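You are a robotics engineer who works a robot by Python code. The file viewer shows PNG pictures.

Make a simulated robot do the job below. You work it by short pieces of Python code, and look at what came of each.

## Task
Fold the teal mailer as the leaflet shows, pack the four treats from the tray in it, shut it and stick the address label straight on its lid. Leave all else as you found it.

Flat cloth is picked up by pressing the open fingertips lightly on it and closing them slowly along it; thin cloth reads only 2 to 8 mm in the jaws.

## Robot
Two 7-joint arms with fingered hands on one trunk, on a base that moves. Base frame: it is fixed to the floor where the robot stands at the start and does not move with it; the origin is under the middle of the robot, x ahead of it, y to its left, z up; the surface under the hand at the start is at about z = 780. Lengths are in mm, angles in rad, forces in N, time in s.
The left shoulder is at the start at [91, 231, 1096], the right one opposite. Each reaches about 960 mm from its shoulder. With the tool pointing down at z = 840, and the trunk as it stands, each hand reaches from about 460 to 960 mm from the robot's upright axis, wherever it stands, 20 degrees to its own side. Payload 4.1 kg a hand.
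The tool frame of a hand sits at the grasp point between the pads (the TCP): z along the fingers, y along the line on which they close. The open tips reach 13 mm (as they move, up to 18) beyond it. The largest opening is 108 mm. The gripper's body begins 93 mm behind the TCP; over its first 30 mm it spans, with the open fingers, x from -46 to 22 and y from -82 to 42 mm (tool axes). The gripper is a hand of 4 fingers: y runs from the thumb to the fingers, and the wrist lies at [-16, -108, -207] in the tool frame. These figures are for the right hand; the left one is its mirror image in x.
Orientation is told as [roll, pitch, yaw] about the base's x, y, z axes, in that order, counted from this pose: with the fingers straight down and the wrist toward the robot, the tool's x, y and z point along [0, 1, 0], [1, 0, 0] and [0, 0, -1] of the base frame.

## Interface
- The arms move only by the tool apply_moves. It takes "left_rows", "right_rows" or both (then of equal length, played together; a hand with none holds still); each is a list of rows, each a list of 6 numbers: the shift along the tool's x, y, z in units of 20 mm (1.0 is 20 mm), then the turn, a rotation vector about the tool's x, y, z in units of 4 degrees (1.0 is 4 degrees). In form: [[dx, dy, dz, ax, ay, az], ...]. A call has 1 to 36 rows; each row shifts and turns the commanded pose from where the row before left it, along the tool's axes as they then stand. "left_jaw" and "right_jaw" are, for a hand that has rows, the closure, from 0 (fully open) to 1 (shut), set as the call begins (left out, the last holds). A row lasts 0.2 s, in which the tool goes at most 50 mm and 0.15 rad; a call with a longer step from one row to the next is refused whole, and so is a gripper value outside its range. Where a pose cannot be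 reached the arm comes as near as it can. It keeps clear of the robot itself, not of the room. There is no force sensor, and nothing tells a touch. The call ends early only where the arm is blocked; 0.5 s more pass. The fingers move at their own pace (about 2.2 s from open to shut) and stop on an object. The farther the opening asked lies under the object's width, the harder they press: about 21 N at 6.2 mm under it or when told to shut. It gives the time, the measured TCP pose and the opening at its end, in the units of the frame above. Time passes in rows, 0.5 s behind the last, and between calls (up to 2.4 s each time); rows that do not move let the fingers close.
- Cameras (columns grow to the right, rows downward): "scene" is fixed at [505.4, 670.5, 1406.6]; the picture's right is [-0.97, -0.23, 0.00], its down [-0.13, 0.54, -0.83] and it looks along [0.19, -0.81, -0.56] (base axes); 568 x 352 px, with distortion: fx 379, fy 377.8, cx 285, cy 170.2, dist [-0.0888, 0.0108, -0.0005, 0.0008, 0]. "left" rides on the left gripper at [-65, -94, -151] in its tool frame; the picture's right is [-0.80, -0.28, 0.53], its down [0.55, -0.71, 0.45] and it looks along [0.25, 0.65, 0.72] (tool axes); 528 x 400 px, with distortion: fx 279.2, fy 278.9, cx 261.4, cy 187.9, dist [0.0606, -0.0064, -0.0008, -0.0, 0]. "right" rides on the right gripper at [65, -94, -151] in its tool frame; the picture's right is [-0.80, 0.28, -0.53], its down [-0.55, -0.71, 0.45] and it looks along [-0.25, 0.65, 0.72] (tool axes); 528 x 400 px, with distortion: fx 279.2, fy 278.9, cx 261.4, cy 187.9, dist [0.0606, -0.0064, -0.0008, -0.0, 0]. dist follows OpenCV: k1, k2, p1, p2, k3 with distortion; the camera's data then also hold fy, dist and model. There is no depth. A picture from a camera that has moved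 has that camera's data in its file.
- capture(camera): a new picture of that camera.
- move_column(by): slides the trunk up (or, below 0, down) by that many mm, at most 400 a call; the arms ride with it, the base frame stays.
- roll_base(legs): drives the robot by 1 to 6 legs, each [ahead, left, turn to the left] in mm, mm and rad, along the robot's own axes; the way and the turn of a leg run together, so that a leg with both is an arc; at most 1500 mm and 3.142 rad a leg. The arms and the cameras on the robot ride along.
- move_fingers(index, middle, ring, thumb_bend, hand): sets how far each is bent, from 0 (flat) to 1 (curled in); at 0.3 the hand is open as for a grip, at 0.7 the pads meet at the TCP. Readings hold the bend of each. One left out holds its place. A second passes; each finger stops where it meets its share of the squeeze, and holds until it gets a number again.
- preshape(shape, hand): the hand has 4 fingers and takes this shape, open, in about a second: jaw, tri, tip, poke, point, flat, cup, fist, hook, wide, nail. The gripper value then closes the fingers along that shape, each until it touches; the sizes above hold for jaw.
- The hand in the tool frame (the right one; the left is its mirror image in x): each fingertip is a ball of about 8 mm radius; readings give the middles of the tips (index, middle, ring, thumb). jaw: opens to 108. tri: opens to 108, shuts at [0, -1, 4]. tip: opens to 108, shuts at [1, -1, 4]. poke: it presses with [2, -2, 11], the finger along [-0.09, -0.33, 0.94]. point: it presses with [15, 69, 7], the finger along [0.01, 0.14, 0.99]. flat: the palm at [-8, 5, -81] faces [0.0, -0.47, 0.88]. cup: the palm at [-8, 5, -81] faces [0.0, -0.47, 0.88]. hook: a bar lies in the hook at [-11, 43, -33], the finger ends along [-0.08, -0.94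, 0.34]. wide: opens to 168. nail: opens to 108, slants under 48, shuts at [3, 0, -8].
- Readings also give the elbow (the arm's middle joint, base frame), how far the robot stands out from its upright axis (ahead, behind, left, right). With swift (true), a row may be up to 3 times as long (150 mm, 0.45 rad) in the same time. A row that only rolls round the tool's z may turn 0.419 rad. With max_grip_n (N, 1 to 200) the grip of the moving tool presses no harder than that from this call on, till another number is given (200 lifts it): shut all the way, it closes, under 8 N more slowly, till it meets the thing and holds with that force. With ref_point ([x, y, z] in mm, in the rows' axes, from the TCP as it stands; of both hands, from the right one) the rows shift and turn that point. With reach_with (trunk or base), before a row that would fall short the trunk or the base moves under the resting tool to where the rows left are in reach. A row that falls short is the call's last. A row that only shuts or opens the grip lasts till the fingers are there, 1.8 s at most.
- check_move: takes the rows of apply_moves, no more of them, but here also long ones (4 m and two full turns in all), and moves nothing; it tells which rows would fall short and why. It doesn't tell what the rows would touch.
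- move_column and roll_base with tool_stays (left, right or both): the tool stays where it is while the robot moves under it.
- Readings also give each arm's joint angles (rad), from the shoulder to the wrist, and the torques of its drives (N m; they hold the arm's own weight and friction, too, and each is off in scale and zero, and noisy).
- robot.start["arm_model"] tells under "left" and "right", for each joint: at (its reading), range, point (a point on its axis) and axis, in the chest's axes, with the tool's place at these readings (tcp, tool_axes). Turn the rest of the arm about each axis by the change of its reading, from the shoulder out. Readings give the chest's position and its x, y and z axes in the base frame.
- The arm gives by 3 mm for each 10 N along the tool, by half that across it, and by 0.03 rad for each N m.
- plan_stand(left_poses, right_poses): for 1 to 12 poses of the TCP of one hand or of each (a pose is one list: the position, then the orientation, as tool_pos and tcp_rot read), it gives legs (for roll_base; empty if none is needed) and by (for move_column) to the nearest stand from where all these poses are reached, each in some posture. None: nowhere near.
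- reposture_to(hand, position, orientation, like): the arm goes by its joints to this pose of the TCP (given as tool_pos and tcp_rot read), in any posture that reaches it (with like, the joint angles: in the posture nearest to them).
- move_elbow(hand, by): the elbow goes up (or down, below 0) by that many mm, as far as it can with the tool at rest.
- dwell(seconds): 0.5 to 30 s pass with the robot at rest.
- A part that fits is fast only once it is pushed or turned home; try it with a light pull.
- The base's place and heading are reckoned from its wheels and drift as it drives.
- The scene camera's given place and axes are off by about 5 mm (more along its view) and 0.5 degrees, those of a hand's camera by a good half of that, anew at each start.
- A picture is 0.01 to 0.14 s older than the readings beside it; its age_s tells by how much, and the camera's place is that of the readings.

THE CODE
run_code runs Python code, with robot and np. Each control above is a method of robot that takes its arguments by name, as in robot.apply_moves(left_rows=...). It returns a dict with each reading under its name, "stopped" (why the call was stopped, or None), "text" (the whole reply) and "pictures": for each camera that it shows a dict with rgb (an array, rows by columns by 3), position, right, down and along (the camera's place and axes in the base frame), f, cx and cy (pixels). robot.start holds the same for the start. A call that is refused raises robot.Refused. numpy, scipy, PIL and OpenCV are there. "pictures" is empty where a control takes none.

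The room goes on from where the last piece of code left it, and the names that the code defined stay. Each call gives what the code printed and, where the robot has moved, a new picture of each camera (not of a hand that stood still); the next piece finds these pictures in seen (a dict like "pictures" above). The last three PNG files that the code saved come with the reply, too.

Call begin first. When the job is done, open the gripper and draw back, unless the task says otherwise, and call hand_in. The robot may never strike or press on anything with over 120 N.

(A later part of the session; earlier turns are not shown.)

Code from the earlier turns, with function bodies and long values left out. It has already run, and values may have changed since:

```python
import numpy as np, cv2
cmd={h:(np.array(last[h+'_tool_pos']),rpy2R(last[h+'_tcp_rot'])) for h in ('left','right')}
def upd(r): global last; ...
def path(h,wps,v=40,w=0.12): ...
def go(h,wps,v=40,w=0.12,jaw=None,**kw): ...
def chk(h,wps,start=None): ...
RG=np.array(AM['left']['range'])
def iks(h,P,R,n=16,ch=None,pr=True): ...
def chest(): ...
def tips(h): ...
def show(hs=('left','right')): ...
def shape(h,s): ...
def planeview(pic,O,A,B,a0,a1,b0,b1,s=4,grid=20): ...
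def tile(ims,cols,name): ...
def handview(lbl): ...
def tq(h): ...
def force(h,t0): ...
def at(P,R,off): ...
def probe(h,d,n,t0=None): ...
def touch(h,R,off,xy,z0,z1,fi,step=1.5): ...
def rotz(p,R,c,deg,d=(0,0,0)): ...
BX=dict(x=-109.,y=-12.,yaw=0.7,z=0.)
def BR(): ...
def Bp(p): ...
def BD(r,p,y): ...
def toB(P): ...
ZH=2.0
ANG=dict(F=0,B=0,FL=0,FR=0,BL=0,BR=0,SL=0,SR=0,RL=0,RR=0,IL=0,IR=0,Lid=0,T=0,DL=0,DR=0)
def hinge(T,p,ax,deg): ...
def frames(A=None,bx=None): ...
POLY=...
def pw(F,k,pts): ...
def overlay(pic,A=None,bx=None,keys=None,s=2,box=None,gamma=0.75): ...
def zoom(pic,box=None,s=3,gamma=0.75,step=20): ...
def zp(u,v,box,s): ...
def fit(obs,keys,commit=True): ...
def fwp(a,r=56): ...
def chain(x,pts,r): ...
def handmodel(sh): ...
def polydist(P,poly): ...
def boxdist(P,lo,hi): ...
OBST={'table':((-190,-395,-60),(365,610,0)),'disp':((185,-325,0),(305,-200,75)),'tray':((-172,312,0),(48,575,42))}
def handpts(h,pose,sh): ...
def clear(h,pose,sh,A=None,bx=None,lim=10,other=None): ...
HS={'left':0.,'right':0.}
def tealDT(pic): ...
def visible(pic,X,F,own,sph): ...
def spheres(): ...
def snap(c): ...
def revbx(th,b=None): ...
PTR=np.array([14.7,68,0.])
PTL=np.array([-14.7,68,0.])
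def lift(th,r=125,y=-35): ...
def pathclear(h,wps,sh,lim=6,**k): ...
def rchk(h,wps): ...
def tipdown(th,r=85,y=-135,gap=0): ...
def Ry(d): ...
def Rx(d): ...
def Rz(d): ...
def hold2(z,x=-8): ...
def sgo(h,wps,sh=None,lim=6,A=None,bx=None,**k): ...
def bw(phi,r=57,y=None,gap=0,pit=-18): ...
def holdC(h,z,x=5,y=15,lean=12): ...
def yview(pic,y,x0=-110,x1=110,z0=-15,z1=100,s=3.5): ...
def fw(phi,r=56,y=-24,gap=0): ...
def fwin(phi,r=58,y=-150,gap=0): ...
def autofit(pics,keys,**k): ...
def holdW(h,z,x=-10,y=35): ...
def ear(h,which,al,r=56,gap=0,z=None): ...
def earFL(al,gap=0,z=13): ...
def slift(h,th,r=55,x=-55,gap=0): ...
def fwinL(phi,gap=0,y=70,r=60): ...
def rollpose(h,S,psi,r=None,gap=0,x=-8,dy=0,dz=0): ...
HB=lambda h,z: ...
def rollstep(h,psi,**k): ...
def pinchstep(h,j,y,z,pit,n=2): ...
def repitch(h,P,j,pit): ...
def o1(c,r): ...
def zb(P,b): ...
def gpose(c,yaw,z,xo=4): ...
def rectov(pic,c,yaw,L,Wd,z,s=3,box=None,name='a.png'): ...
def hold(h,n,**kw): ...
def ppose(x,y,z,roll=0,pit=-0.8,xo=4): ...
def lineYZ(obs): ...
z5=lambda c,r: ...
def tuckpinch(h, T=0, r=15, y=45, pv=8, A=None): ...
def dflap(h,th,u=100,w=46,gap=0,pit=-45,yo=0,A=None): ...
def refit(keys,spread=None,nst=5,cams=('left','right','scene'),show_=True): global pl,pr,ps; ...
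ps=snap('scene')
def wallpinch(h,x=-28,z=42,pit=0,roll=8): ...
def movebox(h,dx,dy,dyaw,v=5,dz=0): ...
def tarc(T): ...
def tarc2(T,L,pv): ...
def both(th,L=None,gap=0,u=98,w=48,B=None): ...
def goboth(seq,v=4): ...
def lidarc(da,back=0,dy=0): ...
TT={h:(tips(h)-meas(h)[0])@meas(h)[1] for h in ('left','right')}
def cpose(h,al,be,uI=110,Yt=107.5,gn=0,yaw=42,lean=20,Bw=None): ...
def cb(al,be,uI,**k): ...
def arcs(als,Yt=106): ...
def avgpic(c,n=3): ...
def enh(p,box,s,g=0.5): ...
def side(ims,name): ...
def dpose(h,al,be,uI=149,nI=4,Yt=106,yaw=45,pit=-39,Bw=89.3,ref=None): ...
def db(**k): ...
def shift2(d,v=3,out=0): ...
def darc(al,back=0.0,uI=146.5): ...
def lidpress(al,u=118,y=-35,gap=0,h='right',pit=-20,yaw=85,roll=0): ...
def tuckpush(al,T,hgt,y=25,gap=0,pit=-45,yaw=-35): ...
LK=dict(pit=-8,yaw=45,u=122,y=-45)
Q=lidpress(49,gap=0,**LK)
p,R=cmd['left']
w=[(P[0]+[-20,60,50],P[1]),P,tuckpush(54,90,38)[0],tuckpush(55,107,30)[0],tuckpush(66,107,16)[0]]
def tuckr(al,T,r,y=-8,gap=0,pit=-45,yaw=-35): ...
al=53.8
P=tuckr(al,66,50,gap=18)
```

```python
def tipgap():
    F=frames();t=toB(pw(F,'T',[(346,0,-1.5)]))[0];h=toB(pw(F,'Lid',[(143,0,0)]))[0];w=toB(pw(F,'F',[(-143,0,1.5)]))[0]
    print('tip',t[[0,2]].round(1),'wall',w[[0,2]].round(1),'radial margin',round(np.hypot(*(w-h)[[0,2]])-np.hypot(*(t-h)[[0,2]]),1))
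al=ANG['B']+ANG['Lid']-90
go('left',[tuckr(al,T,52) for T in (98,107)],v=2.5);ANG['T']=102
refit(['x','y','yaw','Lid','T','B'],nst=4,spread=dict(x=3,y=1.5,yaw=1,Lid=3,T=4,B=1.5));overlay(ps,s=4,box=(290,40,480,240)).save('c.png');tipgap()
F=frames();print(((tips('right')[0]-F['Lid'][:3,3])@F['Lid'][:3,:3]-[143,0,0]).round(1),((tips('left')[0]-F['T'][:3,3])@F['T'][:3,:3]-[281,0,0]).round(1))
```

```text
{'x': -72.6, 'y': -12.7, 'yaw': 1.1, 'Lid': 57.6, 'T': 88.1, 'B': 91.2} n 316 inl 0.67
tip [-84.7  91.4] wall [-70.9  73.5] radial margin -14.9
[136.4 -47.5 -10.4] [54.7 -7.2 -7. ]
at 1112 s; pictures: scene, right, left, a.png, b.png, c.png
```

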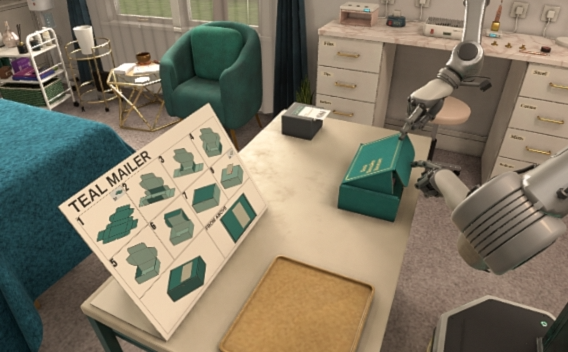

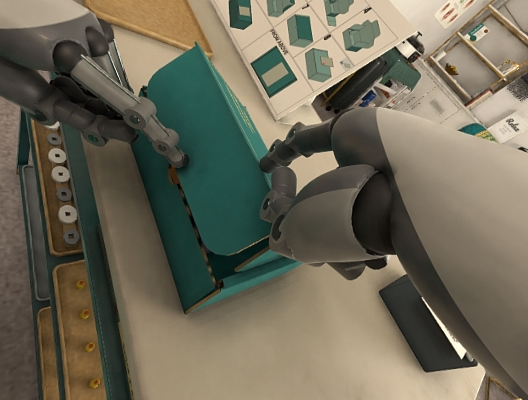

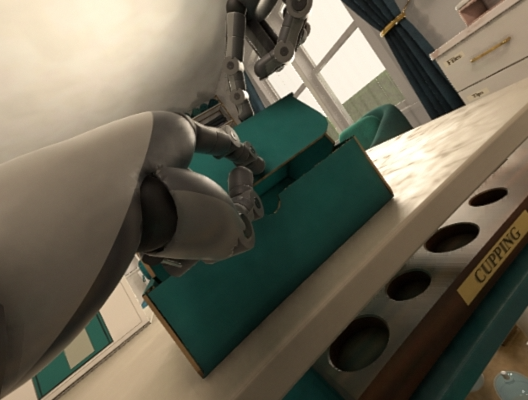

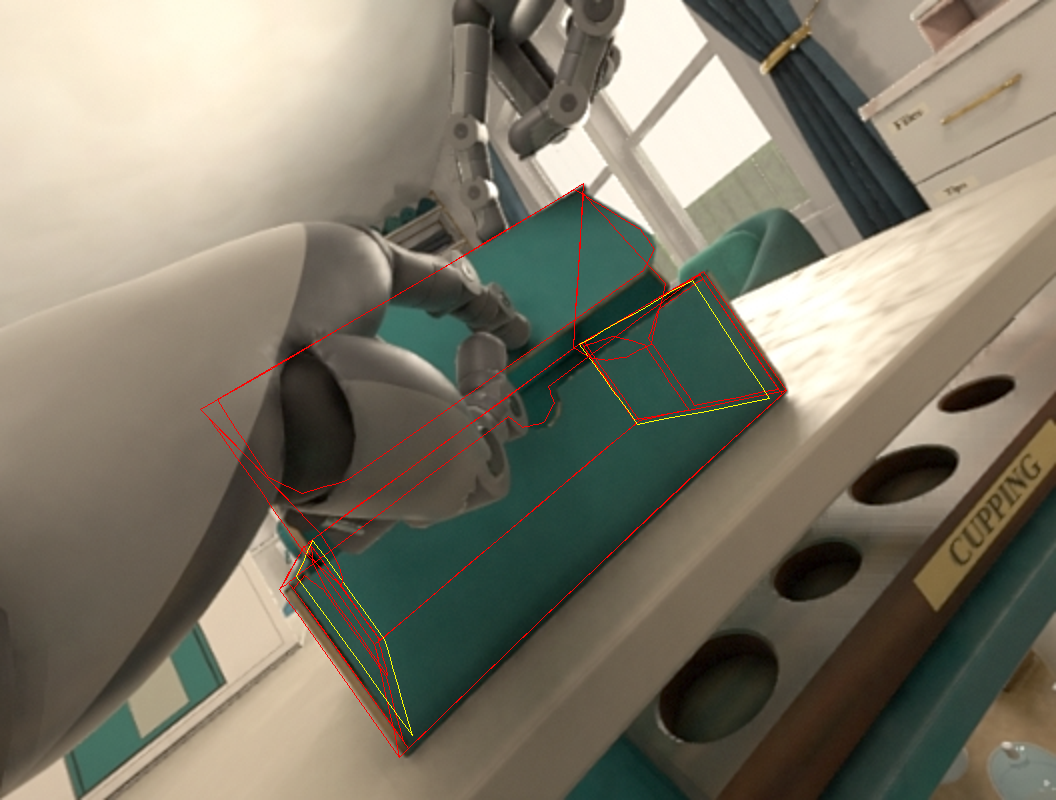

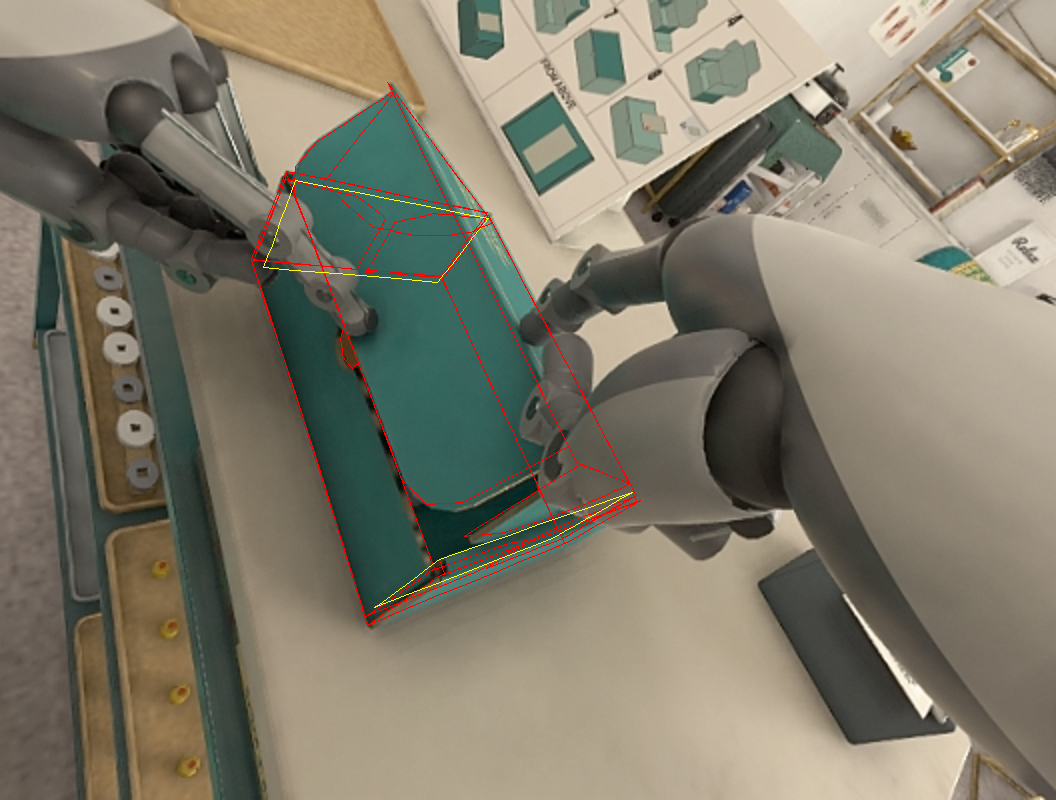

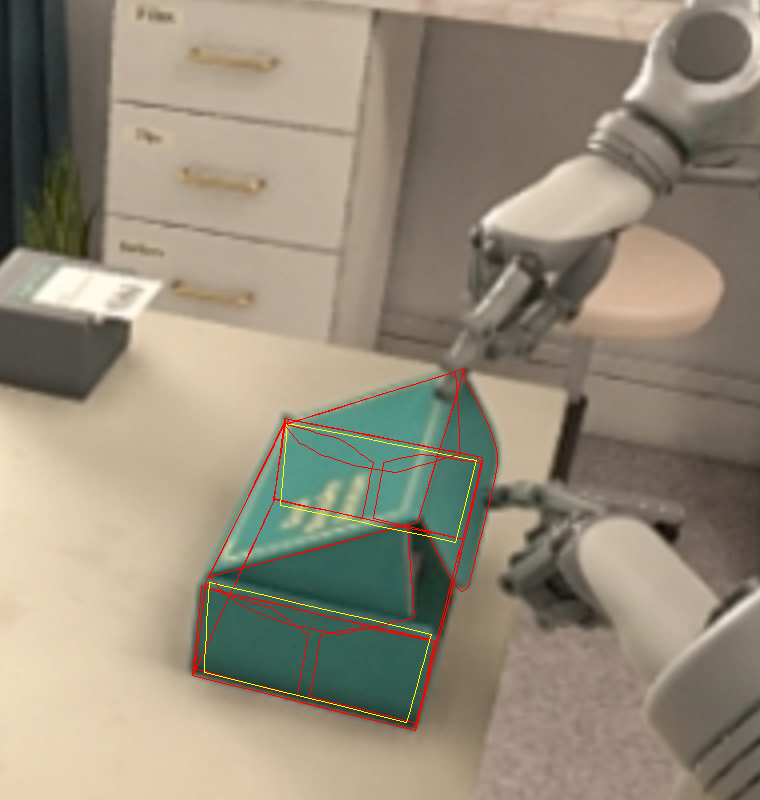

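```python
import inspect
show()
print(BX,ANG)
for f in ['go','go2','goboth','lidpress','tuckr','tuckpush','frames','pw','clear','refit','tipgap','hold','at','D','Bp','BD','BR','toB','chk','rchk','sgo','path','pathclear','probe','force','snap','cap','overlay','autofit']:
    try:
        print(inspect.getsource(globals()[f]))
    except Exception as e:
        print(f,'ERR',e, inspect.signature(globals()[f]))
```

```text
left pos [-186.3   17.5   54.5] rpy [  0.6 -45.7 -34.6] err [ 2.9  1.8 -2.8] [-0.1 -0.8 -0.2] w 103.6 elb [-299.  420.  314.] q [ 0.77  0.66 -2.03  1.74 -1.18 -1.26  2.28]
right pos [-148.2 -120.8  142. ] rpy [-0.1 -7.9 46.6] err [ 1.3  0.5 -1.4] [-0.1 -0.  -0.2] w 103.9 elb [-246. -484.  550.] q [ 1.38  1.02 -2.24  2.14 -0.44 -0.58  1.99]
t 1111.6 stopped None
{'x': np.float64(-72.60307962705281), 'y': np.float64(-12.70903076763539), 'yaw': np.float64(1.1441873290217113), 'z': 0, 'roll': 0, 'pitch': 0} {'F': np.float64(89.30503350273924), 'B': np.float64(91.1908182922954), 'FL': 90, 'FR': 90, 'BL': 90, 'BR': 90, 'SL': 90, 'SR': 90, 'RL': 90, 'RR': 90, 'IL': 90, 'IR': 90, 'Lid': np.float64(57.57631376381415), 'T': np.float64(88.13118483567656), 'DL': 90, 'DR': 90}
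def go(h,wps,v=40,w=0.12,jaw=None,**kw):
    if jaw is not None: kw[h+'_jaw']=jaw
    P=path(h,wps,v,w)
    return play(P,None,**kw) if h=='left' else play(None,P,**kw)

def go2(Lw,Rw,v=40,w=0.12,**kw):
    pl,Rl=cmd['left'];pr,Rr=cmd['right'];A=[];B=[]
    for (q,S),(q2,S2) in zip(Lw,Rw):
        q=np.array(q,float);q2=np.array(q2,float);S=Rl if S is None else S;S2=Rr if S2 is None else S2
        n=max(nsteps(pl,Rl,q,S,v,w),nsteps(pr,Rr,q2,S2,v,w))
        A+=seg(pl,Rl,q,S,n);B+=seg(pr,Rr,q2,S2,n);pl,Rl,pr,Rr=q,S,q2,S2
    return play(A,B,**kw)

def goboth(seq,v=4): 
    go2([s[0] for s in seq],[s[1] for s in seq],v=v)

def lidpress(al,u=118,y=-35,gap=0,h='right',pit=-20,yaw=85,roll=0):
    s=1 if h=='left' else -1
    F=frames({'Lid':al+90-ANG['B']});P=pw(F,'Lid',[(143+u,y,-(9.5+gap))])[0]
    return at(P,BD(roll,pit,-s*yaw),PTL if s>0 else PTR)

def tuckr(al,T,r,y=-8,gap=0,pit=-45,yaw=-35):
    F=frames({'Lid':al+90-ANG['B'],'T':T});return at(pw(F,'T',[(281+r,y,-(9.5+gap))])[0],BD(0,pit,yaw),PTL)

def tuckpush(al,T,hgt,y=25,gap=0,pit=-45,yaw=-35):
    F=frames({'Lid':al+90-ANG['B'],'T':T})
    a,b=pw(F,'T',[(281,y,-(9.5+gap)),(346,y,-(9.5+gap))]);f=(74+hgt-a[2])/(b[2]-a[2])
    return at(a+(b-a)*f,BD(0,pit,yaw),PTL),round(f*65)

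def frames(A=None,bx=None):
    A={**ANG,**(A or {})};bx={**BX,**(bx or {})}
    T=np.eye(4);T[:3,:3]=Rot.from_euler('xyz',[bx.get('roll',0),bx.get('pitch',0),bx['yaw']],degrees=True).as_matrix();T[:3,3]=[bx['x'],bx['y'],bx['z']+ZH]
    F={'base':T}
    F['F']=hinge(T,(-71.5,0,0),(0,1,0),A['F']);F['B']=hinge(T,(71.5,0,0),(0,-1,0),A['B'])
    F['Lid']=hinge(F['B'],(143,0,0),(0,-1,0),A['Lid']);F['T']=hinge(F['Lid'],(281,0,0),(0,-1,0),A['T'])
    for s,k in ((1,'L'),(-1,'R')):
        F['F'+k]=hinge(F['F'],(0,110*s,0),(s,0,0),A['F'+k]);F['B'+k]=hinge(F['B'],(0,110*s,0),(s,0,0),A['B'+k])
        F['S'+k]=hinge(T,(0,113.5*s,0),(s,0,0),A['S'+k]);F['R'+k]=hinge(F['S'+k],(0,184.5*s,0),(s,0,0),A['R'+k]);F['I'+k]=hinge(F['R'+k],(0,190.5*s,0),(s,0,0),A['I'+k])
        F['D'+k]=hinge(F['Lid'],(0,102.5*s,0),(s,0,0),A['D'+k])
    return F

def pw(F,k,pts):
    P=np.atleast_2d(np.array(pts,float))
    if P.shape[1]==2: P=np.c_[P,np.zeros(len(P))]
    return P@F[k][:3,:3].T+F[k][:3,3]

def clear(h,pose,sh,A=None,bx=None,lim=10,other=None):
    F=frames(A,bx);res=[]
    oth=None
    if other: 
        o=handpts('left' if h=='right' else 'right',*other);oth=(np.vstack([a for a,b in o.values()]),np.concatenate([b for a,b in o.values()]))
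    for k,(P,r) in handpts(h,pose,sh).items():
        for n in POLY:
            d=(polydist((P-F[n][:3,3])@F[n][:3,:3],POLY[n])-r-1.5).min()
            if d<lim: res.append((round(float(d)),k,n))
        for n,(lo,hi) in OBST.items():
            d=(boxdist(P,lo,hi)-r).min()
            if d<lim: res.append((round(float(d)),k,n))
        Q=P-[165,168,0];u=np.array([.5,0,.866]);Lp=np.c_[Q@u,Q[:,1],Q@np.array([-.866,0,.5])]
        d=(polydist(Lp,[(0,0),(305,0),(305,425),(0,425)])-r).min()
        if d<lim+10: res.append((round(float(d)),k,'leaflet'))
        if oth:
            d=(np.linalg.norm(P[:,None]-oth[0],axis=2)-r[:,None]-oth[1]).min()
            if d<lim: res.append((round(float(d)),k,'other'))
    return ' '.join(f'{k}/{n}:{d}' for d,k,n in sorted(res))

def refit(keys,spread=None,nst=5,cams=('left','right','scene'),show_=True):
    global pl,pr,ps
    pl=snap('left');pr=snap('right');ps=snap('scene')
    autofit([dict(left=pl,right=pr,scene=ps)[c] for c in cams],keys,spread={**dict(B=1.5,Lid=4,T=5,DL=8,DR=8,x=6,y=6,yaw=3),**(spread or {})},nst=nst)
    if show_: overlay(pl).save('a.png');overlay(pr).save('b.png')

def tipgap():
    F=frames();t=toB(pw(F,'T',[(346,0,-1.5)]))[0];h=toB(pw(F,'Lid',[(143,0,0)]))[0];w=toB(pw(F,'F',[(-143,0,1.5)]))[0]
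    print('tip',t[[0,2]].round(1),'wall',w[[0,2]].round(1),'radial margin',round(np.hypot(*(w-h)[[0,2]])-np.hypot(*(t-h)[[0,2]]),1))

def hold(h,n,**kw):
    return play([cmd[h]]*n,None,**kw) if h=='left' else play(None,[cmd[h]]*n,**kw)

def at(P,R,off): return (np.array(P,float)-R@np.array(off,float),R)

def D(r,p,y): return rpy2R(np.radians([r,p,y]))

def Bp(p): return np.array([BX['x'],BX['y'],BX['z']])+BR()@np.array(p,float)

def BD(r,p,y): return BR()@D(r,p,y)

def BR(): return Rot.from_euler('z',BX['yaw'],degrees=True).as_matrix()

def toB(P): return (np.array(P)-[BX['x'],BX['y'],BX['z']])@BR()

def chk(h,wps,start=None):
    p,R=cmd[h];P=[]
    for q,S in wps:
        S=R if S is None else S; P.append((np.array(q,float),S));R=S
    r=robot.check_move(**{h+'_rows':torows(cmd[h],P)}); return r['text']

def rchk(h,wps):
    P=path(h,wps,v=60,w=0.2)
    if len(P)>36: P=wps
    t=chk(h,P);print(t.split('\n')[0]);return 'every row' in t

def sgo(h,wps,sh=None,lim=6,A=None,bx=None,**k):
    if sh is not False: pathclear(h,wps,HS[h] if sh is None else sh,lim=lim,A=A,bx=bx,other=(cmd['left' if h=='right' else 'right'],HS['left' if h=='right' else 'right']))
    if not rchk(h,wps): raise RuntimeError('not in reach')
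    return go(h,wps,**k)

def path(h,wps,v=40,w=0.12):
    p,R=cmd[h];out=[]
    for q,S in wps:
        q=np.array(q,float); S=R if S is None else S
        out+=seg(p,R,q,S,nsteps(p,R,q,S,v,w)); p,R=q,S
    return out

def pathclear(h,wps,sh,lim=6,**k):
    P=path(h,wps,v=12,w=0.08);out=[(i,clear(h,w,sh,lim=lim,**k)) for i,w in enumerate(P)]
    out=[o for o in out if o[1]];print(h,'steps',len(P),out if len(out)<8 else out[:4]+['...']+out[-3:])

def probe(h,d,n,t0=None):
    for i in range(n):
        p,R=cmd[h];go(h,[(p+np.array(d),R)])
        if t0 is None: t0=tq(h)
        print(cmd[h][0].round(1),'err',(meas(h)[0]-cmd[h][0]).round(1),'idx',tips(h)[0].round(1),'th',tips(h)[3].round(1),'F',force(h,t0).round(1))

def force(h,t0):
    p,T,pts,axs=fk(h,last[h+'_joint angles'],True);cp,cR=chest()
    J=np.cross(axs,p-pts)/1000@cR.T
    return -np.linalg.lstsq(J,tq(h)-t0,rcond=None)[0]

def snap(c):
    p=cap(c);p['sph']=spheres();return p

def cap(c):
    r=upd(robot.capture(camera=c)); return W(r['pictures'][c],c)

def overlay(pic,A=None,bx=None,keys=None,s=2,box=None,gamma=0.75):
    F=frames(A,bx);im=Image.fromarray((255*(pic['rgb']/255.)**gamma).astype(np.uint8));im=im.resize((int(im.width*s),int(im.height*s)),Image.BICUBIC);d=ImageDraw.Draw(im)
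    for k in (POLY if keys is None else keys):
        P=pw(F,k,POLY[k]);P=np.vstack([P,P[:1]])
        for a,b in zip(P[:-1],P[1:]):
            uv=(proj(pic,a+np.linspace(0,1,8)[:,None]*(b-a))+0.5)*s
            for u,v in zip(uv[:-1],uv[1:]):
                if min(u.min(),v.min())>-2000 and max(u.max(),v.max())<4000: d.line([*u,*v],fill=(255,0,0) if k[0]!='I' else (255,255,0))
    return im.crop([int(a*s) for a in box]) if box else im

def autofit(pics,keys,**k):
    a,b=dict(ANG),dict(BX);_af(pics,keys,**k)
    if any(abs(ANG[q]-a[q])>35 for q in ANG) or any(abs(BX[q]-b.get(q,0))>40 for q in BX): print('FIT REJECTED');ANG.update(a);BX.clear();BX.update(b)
at 1112 s; pictures: none, as the robot has not moved
```

```python
pl=snap('left');pr=snap('right');ps=snap('scene')
overlay(pl).save('a.png');overlay(pr).save('b.png');overlay(ps,s=3,box=(100,40,440,300)).save('c.png')
print(tips('left').round(1));print(tips('right').round(1))
print(POLY.keys(), {k:POLY[k] for k in ['T','Lid','DL','F']})
print(PTL,PTR,TT,ZH)
print(OBST)
```

```text
[[-156.2  -21.6  103. ]
 [-220.7   53.7   91.7]
 [-217.8   70.6   95.6]
 [-190.7    6.4   99.3]]
[[-112.9  -61.   153.1]
 [-150.6 -139.3  201.2]
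 [-141.6 -152.8  208.4]
 [-135.8  -91.6  175. ]]
dict_keys(['base', 'F', 'B', 'Lid', 'T', 'BL', 'FL', 'SL', 'RL', 'IL', 'DL', 'BR', 'FR', 'SR', 'RR', 'IR', 'DR']) {'T': [(281, -96), (326, -96), (340, -90), (346, -76), (346, 76), (340, 90), (326, 96), (281, 96)], 'Lid': [(143, -102.5), (281, -102.5), (281, 102.5), (143, 102.5)], 'DL': [(144, 102.5), (148, 119), (160, 134), (178, 149), (205, 164), (254, 164), (275, 102.5)], 'F': [(-71.5, -110), (-143, -110), (-143, -11), (-136, -9), (-132, 0), (-136, 9), (-143, 11), (-143, 110), (-71.5, 110)]}
[-14.7  68.    0. ] [14.7 68.   0. ] {'left': array([[ -7.85,  38.8 ,   4.9 ],
       [  9.8 ,  38.05,   4.6 ],
       [ 27.15,  38.9 ,  -0.15],
       [  4.4 , -39.55,   3.15]]), 'right': array([[  7.85,  38.8 ,   4.9 ],
       [ -9.8 ,  38.05,   4.6 ],
       [-27.15,  38.9 ,  -0.15],
       [ -4.4 , -39.55,   3.15]])} 2.0
{'table': ((-190, -395, -60), (365, 610, 0)), 'disp': ((185, -325, 0), (305, -200, 75)), 'tray': ((-150, 315, 0), (72, 567, 14))}
at 1112 s; pictures: a.png, b.png, c.png
```

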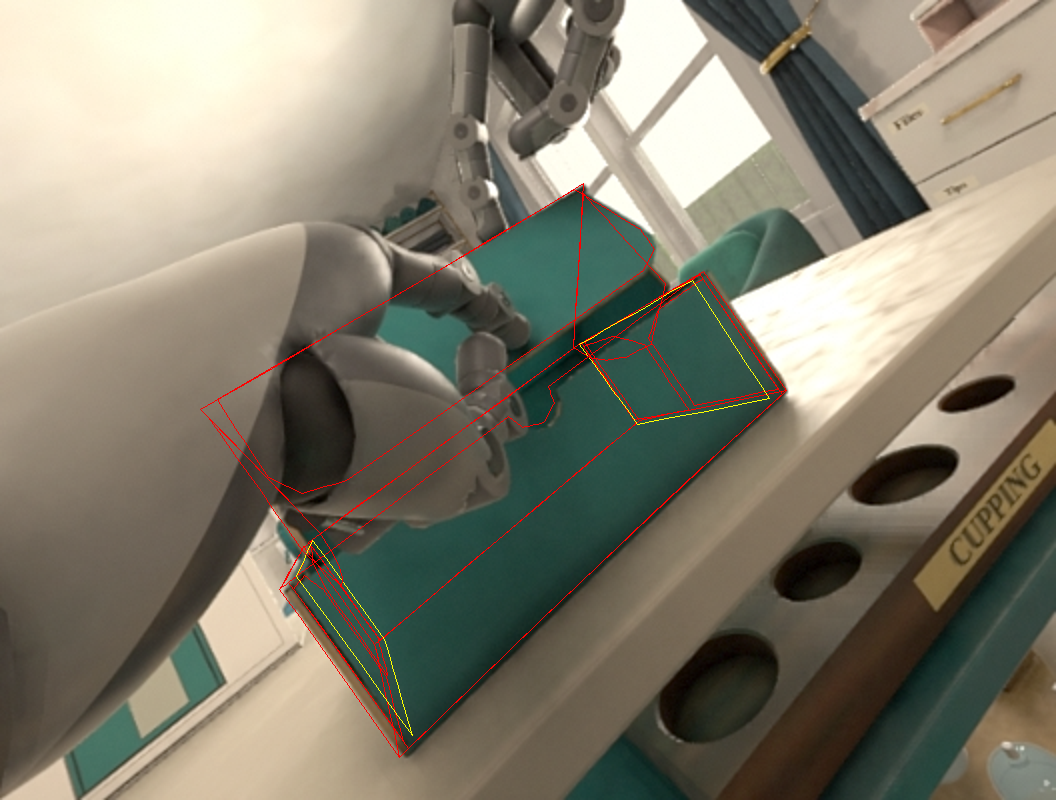

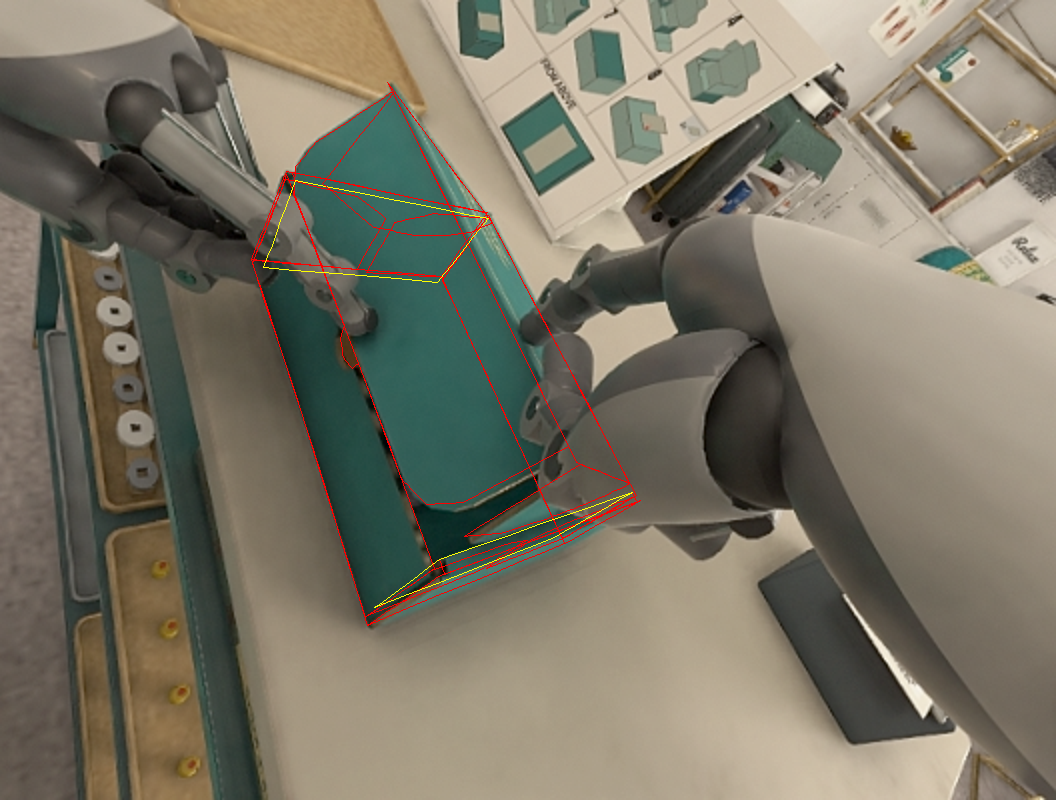

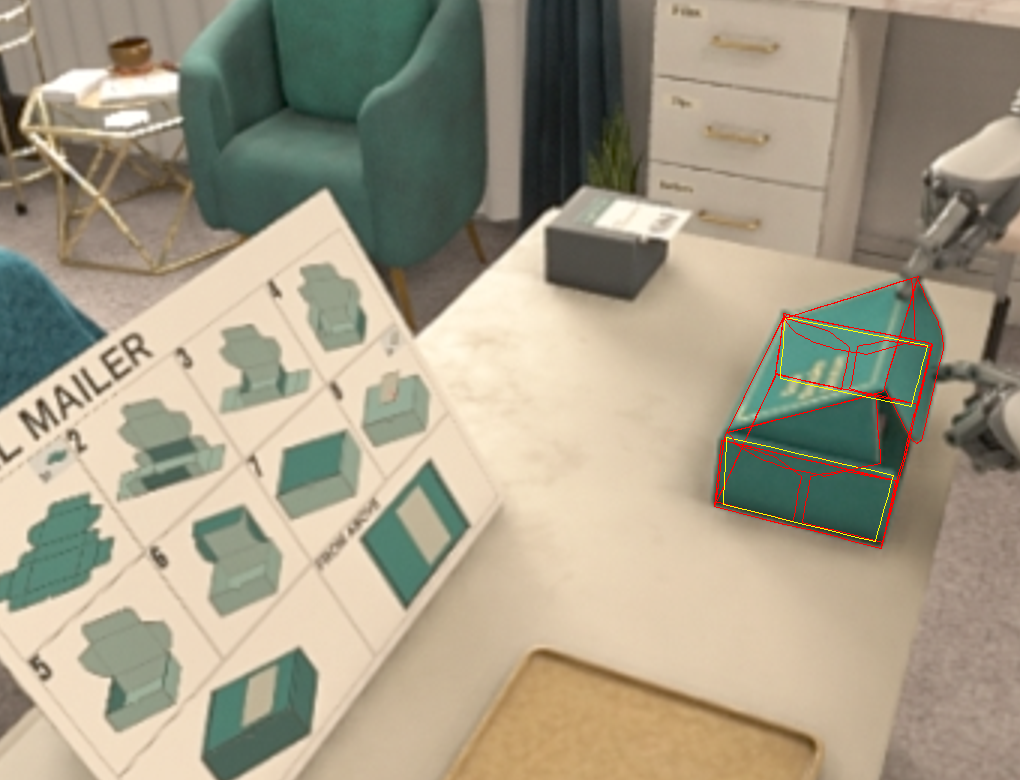

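```python
def brace(y=-10,z=55,gap=0,pit=-10,yaw=88,roll=0):
    return at(Bp([71.5+1.5+8+gap,y,z]),BD(roll,pit,yaw),PTR)
for yaw in (70,80,88,100):
  for roll in (-15,0,15):
    b=brace(yaw=yaw,roll=roll,gap=1)
    print(yaw,roll,clear('right',b,HS['right'],lim=12,other=(cmd['left'],HS['left'])), 'z',b[1][:,2].round(2))
print(HS)
```

```text
70 -15 thumb/Lid:-15 thumb/DR:-13 index/B:-7 index/Lid:-7 thumb/B:-4 middle/B:-2 middle/Lid:-2 thumb/IR:2 thumb/RR:2 thumb/SR:4 thumb/BR:8 middle/DR:11 z [ 0.3   0.08 -0.95]
70 0 thumb/Lid:-12 thumb/DR:-9 thumb/B:-8 index/B:-1 index/Lid:-1 thumb/IR:0 thumb/RR:0 middle/B:2 middle/Lid:2 thumb/SR:2 thumb/BR:4 middle/DR:10 z [ 0.06  0.16 -0.98]
70 15 thumb/B:-10 thumb/Lid:-10 thumb/DR:-7 thumb/IR:-4 thumb/RR:-4 thumb/SR:-3 thumb/BR:-1 index/B:2 index/Lid:4 middle/B:9 middle/Lid:9 z [-0.19  0.24 -0.95]
80 -15 thumb/Lid:-11 thumb/B:-9 thumb/DR:-7 index/B:-5 index/Lid:-5 thumb/IR:1 thumb/RR:1 thumb/SR:3 thumb/BR:5 middle/B:7 middle/Lid:7 z [ 0.28  0.13 -0.95]
80 0 thumb/B:-6 thumb/Lid:-6 thumb/DR:-2 index/B:1 index/Lid:1 thumb/IR:1 thumb/RR:1 thumb/SR:1 thumb/BR:3 z [ 0.03  0.17 -0.98]
80 15 index/B:2 thumb/B:2 thumb/Lid:2 thumb/DR:4 thumb/SR:4 index/Lid:6 thumb/BR:6 thumb/IR:6 thumb/RR:6 z [-0.23  0.21 -0.95]
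88 -15 thumb/B:-5 thumb/Lid:-5 index/B:-3 index/Lid:-3 thumb/DR:-1 thumb/IR:2 thumb/RR:2 thumb/SR:2 thumb/BR:4 z [ 0.26  0.16 -0.95]
88 0 index/B:2 index/Lid:3 thumb/B:3 thumb/Lid:3 thumb/DR:7 thumb/SR:8 thumb/IR:9 thumb/RR:9 thumb/BR:10 z [ 0.    0.17 -0.98]
88 15 index/B:2 index/Lid:8 thumb/B:11 thumb/Lid:11 z [-0.26  0.17 -0.95]
100 -15 index/B:0 index/Lid:0 thumb/B:5 thumb/Lid:5 z [ 0.22  0.21 -0.95]
100 0 index/B:2 index/Lid:5 z [-0.03  0.17 -0.98]
100 15 index/B:2 index/Lid:9 z [-0.29  0.11 -0.95]
{'left': 'point', 'right': 'point'}
at 1112 s; pictures: none, as the robot has not moved
```

```python
p,R=cmd['right']
b=brace(yaw=88,roll=15,gap=12,z=52,y=-8)
up=(b[0]+[0,0,85],b[1])
w1=(p+[8,0,15],R)
wps=[w1,up,b]
pathclear('right',wps,'point',lim=8,other=(cmd['left'],'point'))
print(chk('right',wps))
print(RG.round(2))
iks('right',*b);
```

```text
right steps 26 []
every row is in reach
right fingertips at the last pose, as now bent (base frame): [[550.0, -222.0, 830.0], [573.0, -311.0, 869.0], [589.0, -318.0, 871.0], [553.0, -261.0, 851.0]]
[[-1.15  2.97]
 [-0.4   2.57]
 [-2.57  2.57]
 [ 0.03  2.51]
 [-2.86  2.86]
 [-2.01  2.01]
 [-3.    3.  ]]
right [ 0.96  0.18 -0.34  0.51  1.36 -1.48 -1.39] m 0.48 elb [-215. -241.  346.] wr [ 101. -227.  210.]
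at 1112 s; pictures: scene
```

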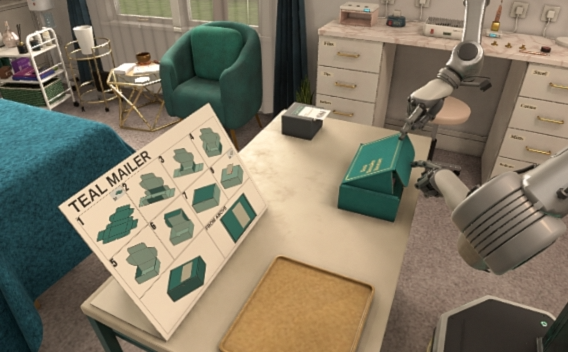

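```python
go('right',[w1],v=5)
show()
refit(['Lid','T','x','y','yaw'])
tipgap()
```

```text
left pos [-186.6   17.1   54.2] rpy [  0.5 -45.6 -34.5] err [ 2.5  1.4 -3.1] [-0.  -0.7 -0.2] w 0.0 elb [-298.  416.  317.] q [ 0.76  0.66 -2.04  1.72 -1.18 -1.25  2.3 ]
right pos [-137.5 -122.1  156.4] rpy [-0.1 -7.8 46.6] err [ 4.  -0.8 -2. ] [-0.2  0.1 -0.2] w 103.9 elb [-245. -483.  569.] q [ 1.42  1.02 -2.25  2.14 -0.42 -0.56  2.  ]
t 1112.9 stopped None
{'Lid': 58.3, 'T': 81.0, 'x': -64.9, 'y': -14.8, 'yaw': 2.3} n 311 inl 0.68
tip [-91.4  94.3] wall [-70.9  73.5] radial margin -21.8
at 1113 s; pictures: scene, right, left, a.png, b.png
```

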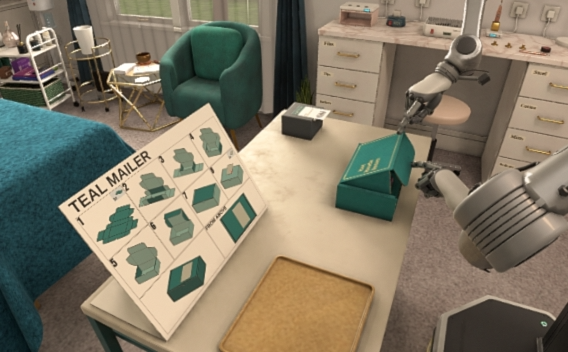

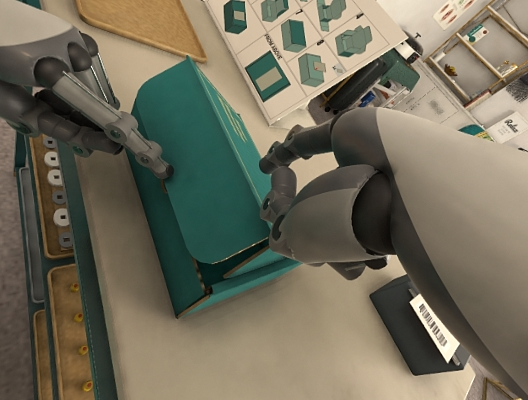

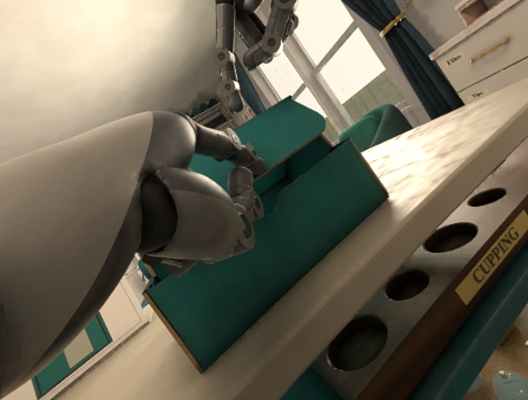

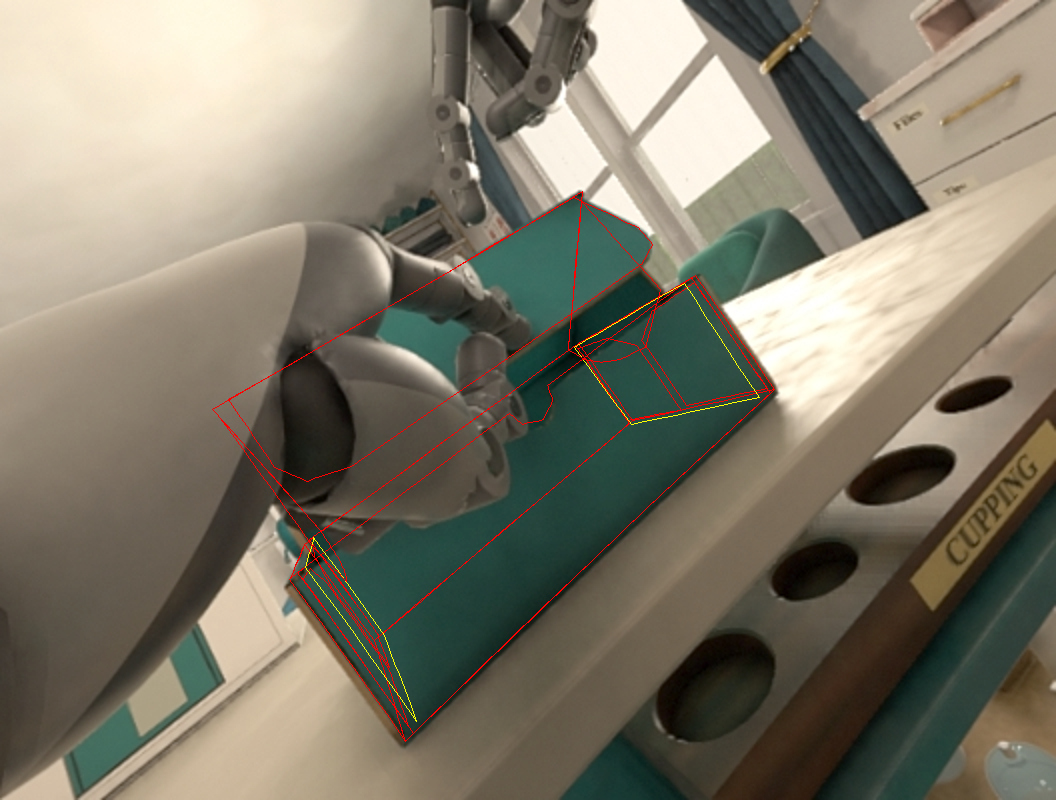

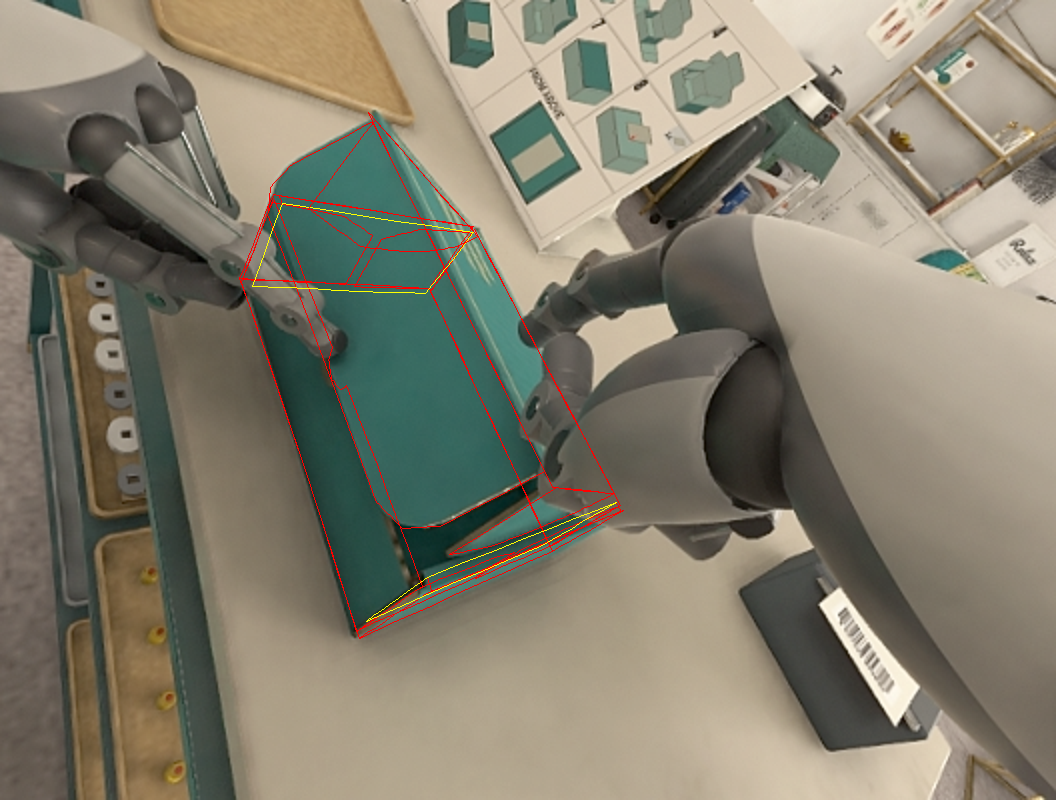

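```python
b=brace(yaw=88,roll=15,gap=12,z=52,y=-8)
up=(b[0]+[0,0,85],b[1])
sgo('right',[up,b],v=20,w=0.1)
show()
refit(['Lid','T','x','y','yaw'])
tipgap();print(toB(tips('right')).round(1))
```

```text
right steps 24 []
right hand would fall short: row 7 (row 7: the arm is stretched; short by 22.0 mm and 0.0 rad; the last pose is in reach with the trunk moved by -50.0 mm; with reach_with the robot looks for a place from which the rows are in reach)
Traceback (most recent call last):
  File "code216", line 3, in <module>
    sgo('right',[up,b],v=20,w=0.1)
    ~~~^^^^^^^^^^^^^^^^^^^^^^^^^^^
  File "code61", line 4, in sgo
    if not rchk(h,wps): raise RuntimeError('not in reach')
                        ^^^^^^^^^^^^^^^^^^^^^^^^^^^^^^^^^^
RuntimeError: not in reach
at 1113 s; pictures: scene
```

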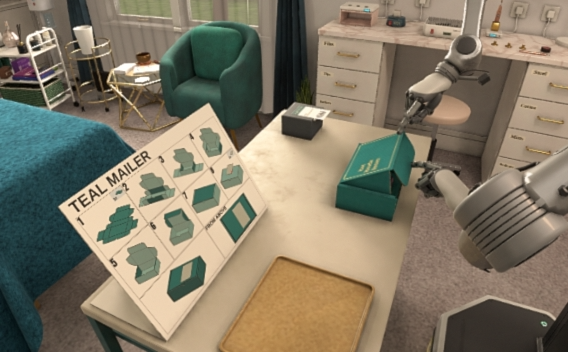

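```python
r=upd(robot.move_column(by=-70,tool_stays='both'))
print(r['text'][:200]); show(); print(chest()[0])
print(chk('right',[up,b]))
```

```text
clock: 1114.7
left_tool_pos: [350.1, -147.4, 834.6]
left_tcp_rot: [0.01, -0.796, -0.785]
left_grip_width: 0.0
left_shape: point
left_bend: [0.28, 0.99, 1.0, 0.99]
left_fingertips: [[-14.7, 66.9, 0.3],
left pos [-186.1   17.4   54.6] rpy [  0.6 -45.6 -34.6] err [ 3.1  1.7 -2.7] [-0.  -0.7 -0.2] w 0.0 elb [-285.  437.  283.] q [ 0.83  0.74 -2.02  1.94 -1.12 -1.27  2.16]
right pos [-138.6 -122.1  158.7] rpy [-0.2 -7.9 46.6] err [ 2.9 -0.8  0.3] [-0.2 -0.1 -0.2] w 103.9 elb [-256. -489.  564.] q [ 1.61  1.1  -2.31  2.27 -0.31 -0.54  1.96]
t 1114.7 stopped None
[-626.00605189   -3.44572111  475.7       ]
every row is in reach
right fingertips at the last pose, as now bent (base frame): [[557.0, -224.0, 831.0], [582.0, -313.0, 870.0], [599.0, -319.0, 872.0], [562.0, -264.0, 852.0]]
at 1115 s; pictures: scene
```

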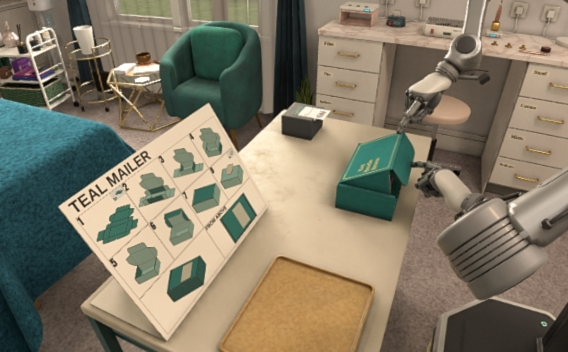

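```python
sgo('right',[up],v=20,w=0.1); show(['right'])
sgo('right',[b],v=15,w=0.1)
show()
refit(['Lid','T','x','y','yaw'])
tipgap();print(toB(tips('right')).round(1))
```

```text
right steps 16 []
every row is in reach
right pos [ 46.4 -85.8 119.4] rpy [ 14.8 -10.1  90. ] err [ 3.5 -0.5 -2. ] [ 0.1 -0.2 -0.3] w 103.9 elb [-180. -343.  427.] q [ 1.33  0.59 -1.92  0.8  -0.15  1.13  1.49]
t 1117.3 stopped None
right steps 8 []
every row is in reach
left pos [-186.2   17.4   54.1] rpy [  0.7 -45.6 -34.5] err [ 3.   1.7 -3.2] [ 0.1 -0.8 -0.1] w 104.0 elb [-286.  435.  281.] q [ 0.83  0.74 -2.01  1.94 -1.11 -1.27  2.16]
right pos [ 46.  -85.9  35.2] rpy [14.7 -9.8 89.8] err [ 3.1 -0.6 -1.2] [-0.2 -0.3 -0.5] w 103.9 elb [-191. -303.  348.] q [ 1.2   0.42 -1.95  0.51 -0.12  1.21  1.38]
t 1119.9 stopped None
{'Lid': 58.2, 'T': 76.7, 'x': -59.3, 'y': -17.1, 'yaw': 2.2} n 257 inl 0.7
tip [-94.9  98.1] wall [-70.9  73.5] radial margin -25.8
[[ 91.3  -6.1  50.3]
 [127.9 -90.1  89.2]
 [145.1 -94.   92. ]
 [100.3 -44.4  71. ]]
at 1120 s; pictures: scene, right, left, a.png, b.png
```

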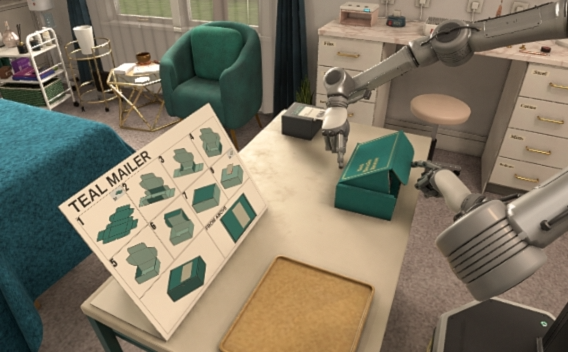

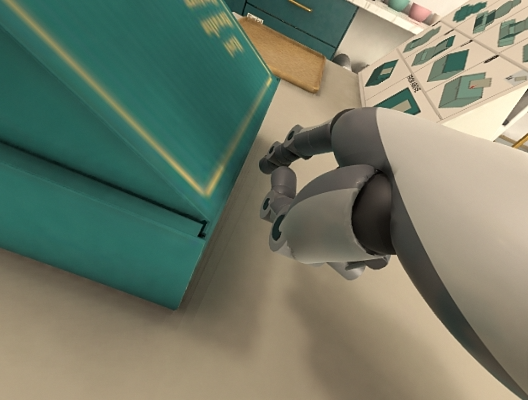

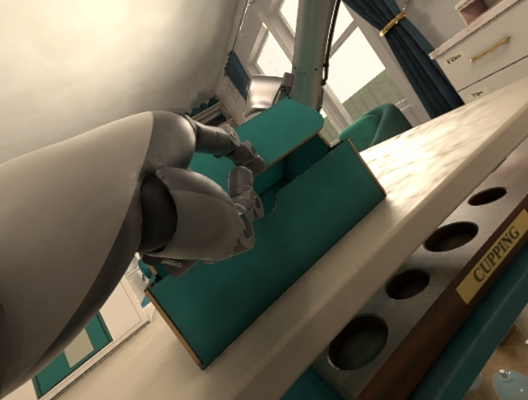

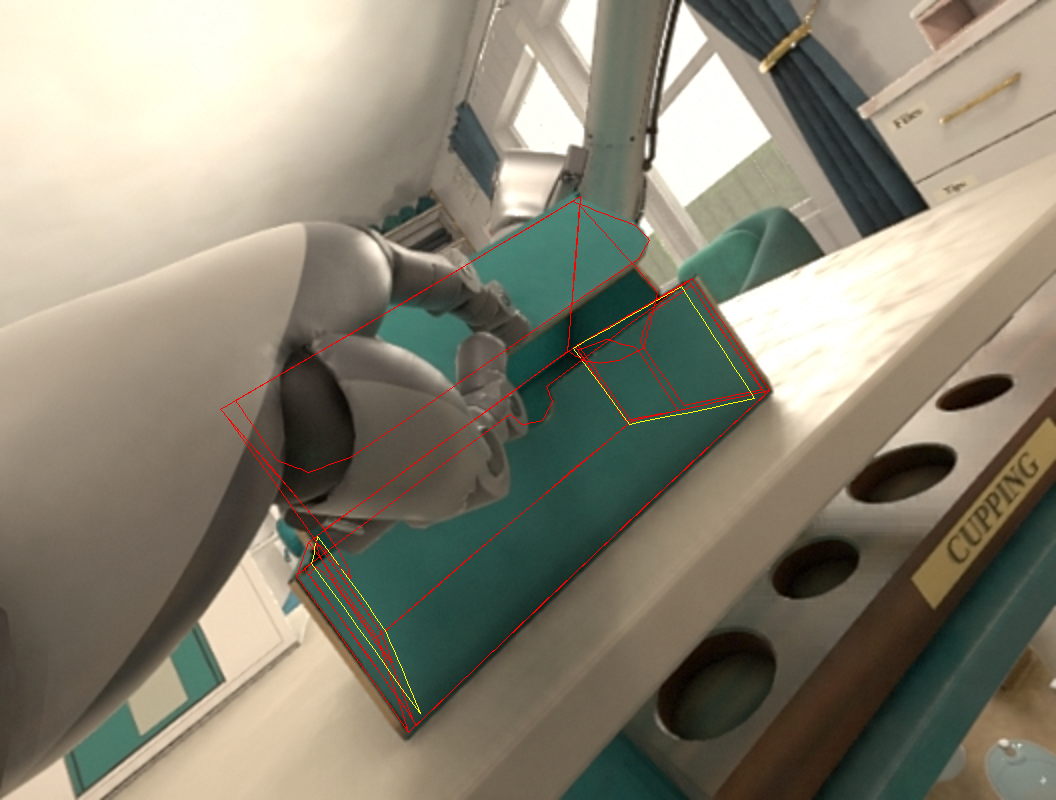

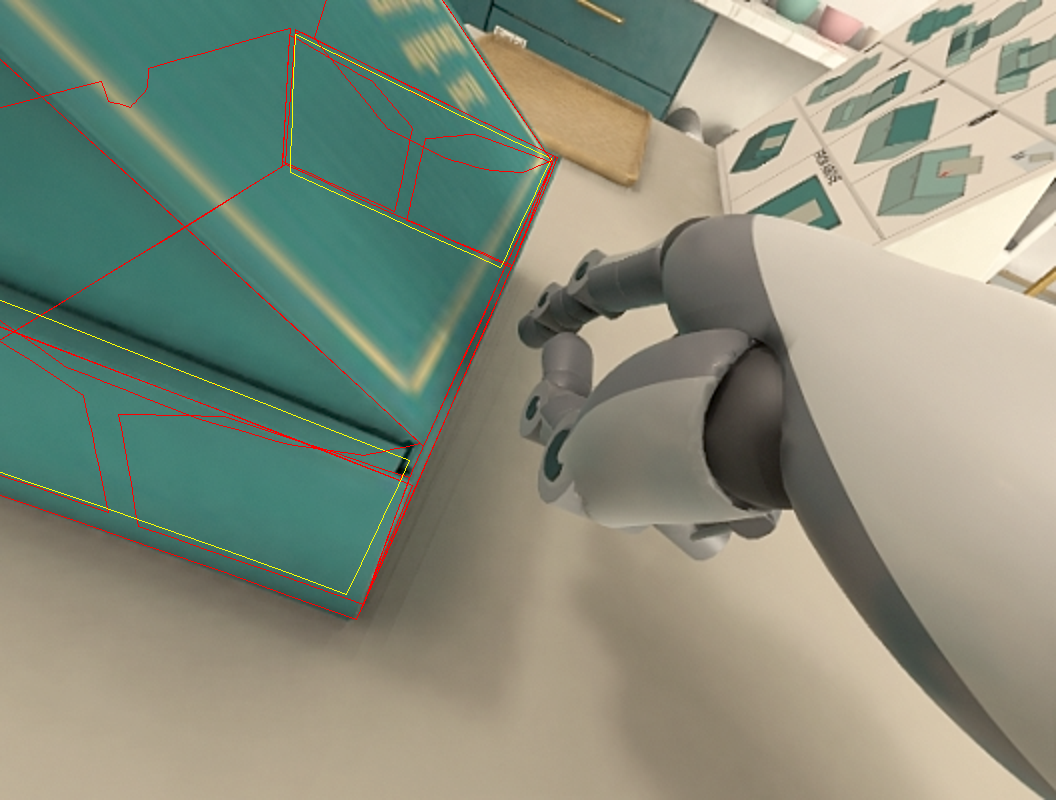

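```python
def ontuck():
    F=frames();t=tips('left')[0];q=(t-F['T'][:3,3])@F['T'][:3,:3];print('left tip B',toB(t).round(1),'r',round(q[0]-281,1),'y',round(q[1],1),'dist',round(-q[2],1),'alpha',round(ANG['B']+ANG['Lid']-90,1),'T',round(ANG['T'],1))
ontuck()
p,R=cmd['right'];go('right',[(p+BR()@[-12,0,0],R)],v=4)
refit(['Lid','T','x','y','yaw']);tipgap();ontuck();print(toB(tips('right')).round(1))
```

```text
left tip B [-96.7  -0.7 101.7] r 63.7 y -0.7 dist 5.3 alpha 59.3 T 76.7
{'Lid': 57.6, 'T': 79.2, 'x': -60.9, 'y': -16.9, 'yaw': 2.7} n 250 inl 0.68
tip [-92.6  97.7] wall [-70.9  73.5] radial margin -23.6
left tip B [-93.8  -0.7 102.5] r 62.2 y -0.7 dist 5.5 alpha 58.8 T 79.2
[[ 81.6  -6.4  49.6]
 [117.2 -91.1  88.8]
 [134.3 -95.1  91.6]
 [ 90.  -45.1  70.6]]
at 1121 s; pictures: scene, right, left, a.png, b.png
```

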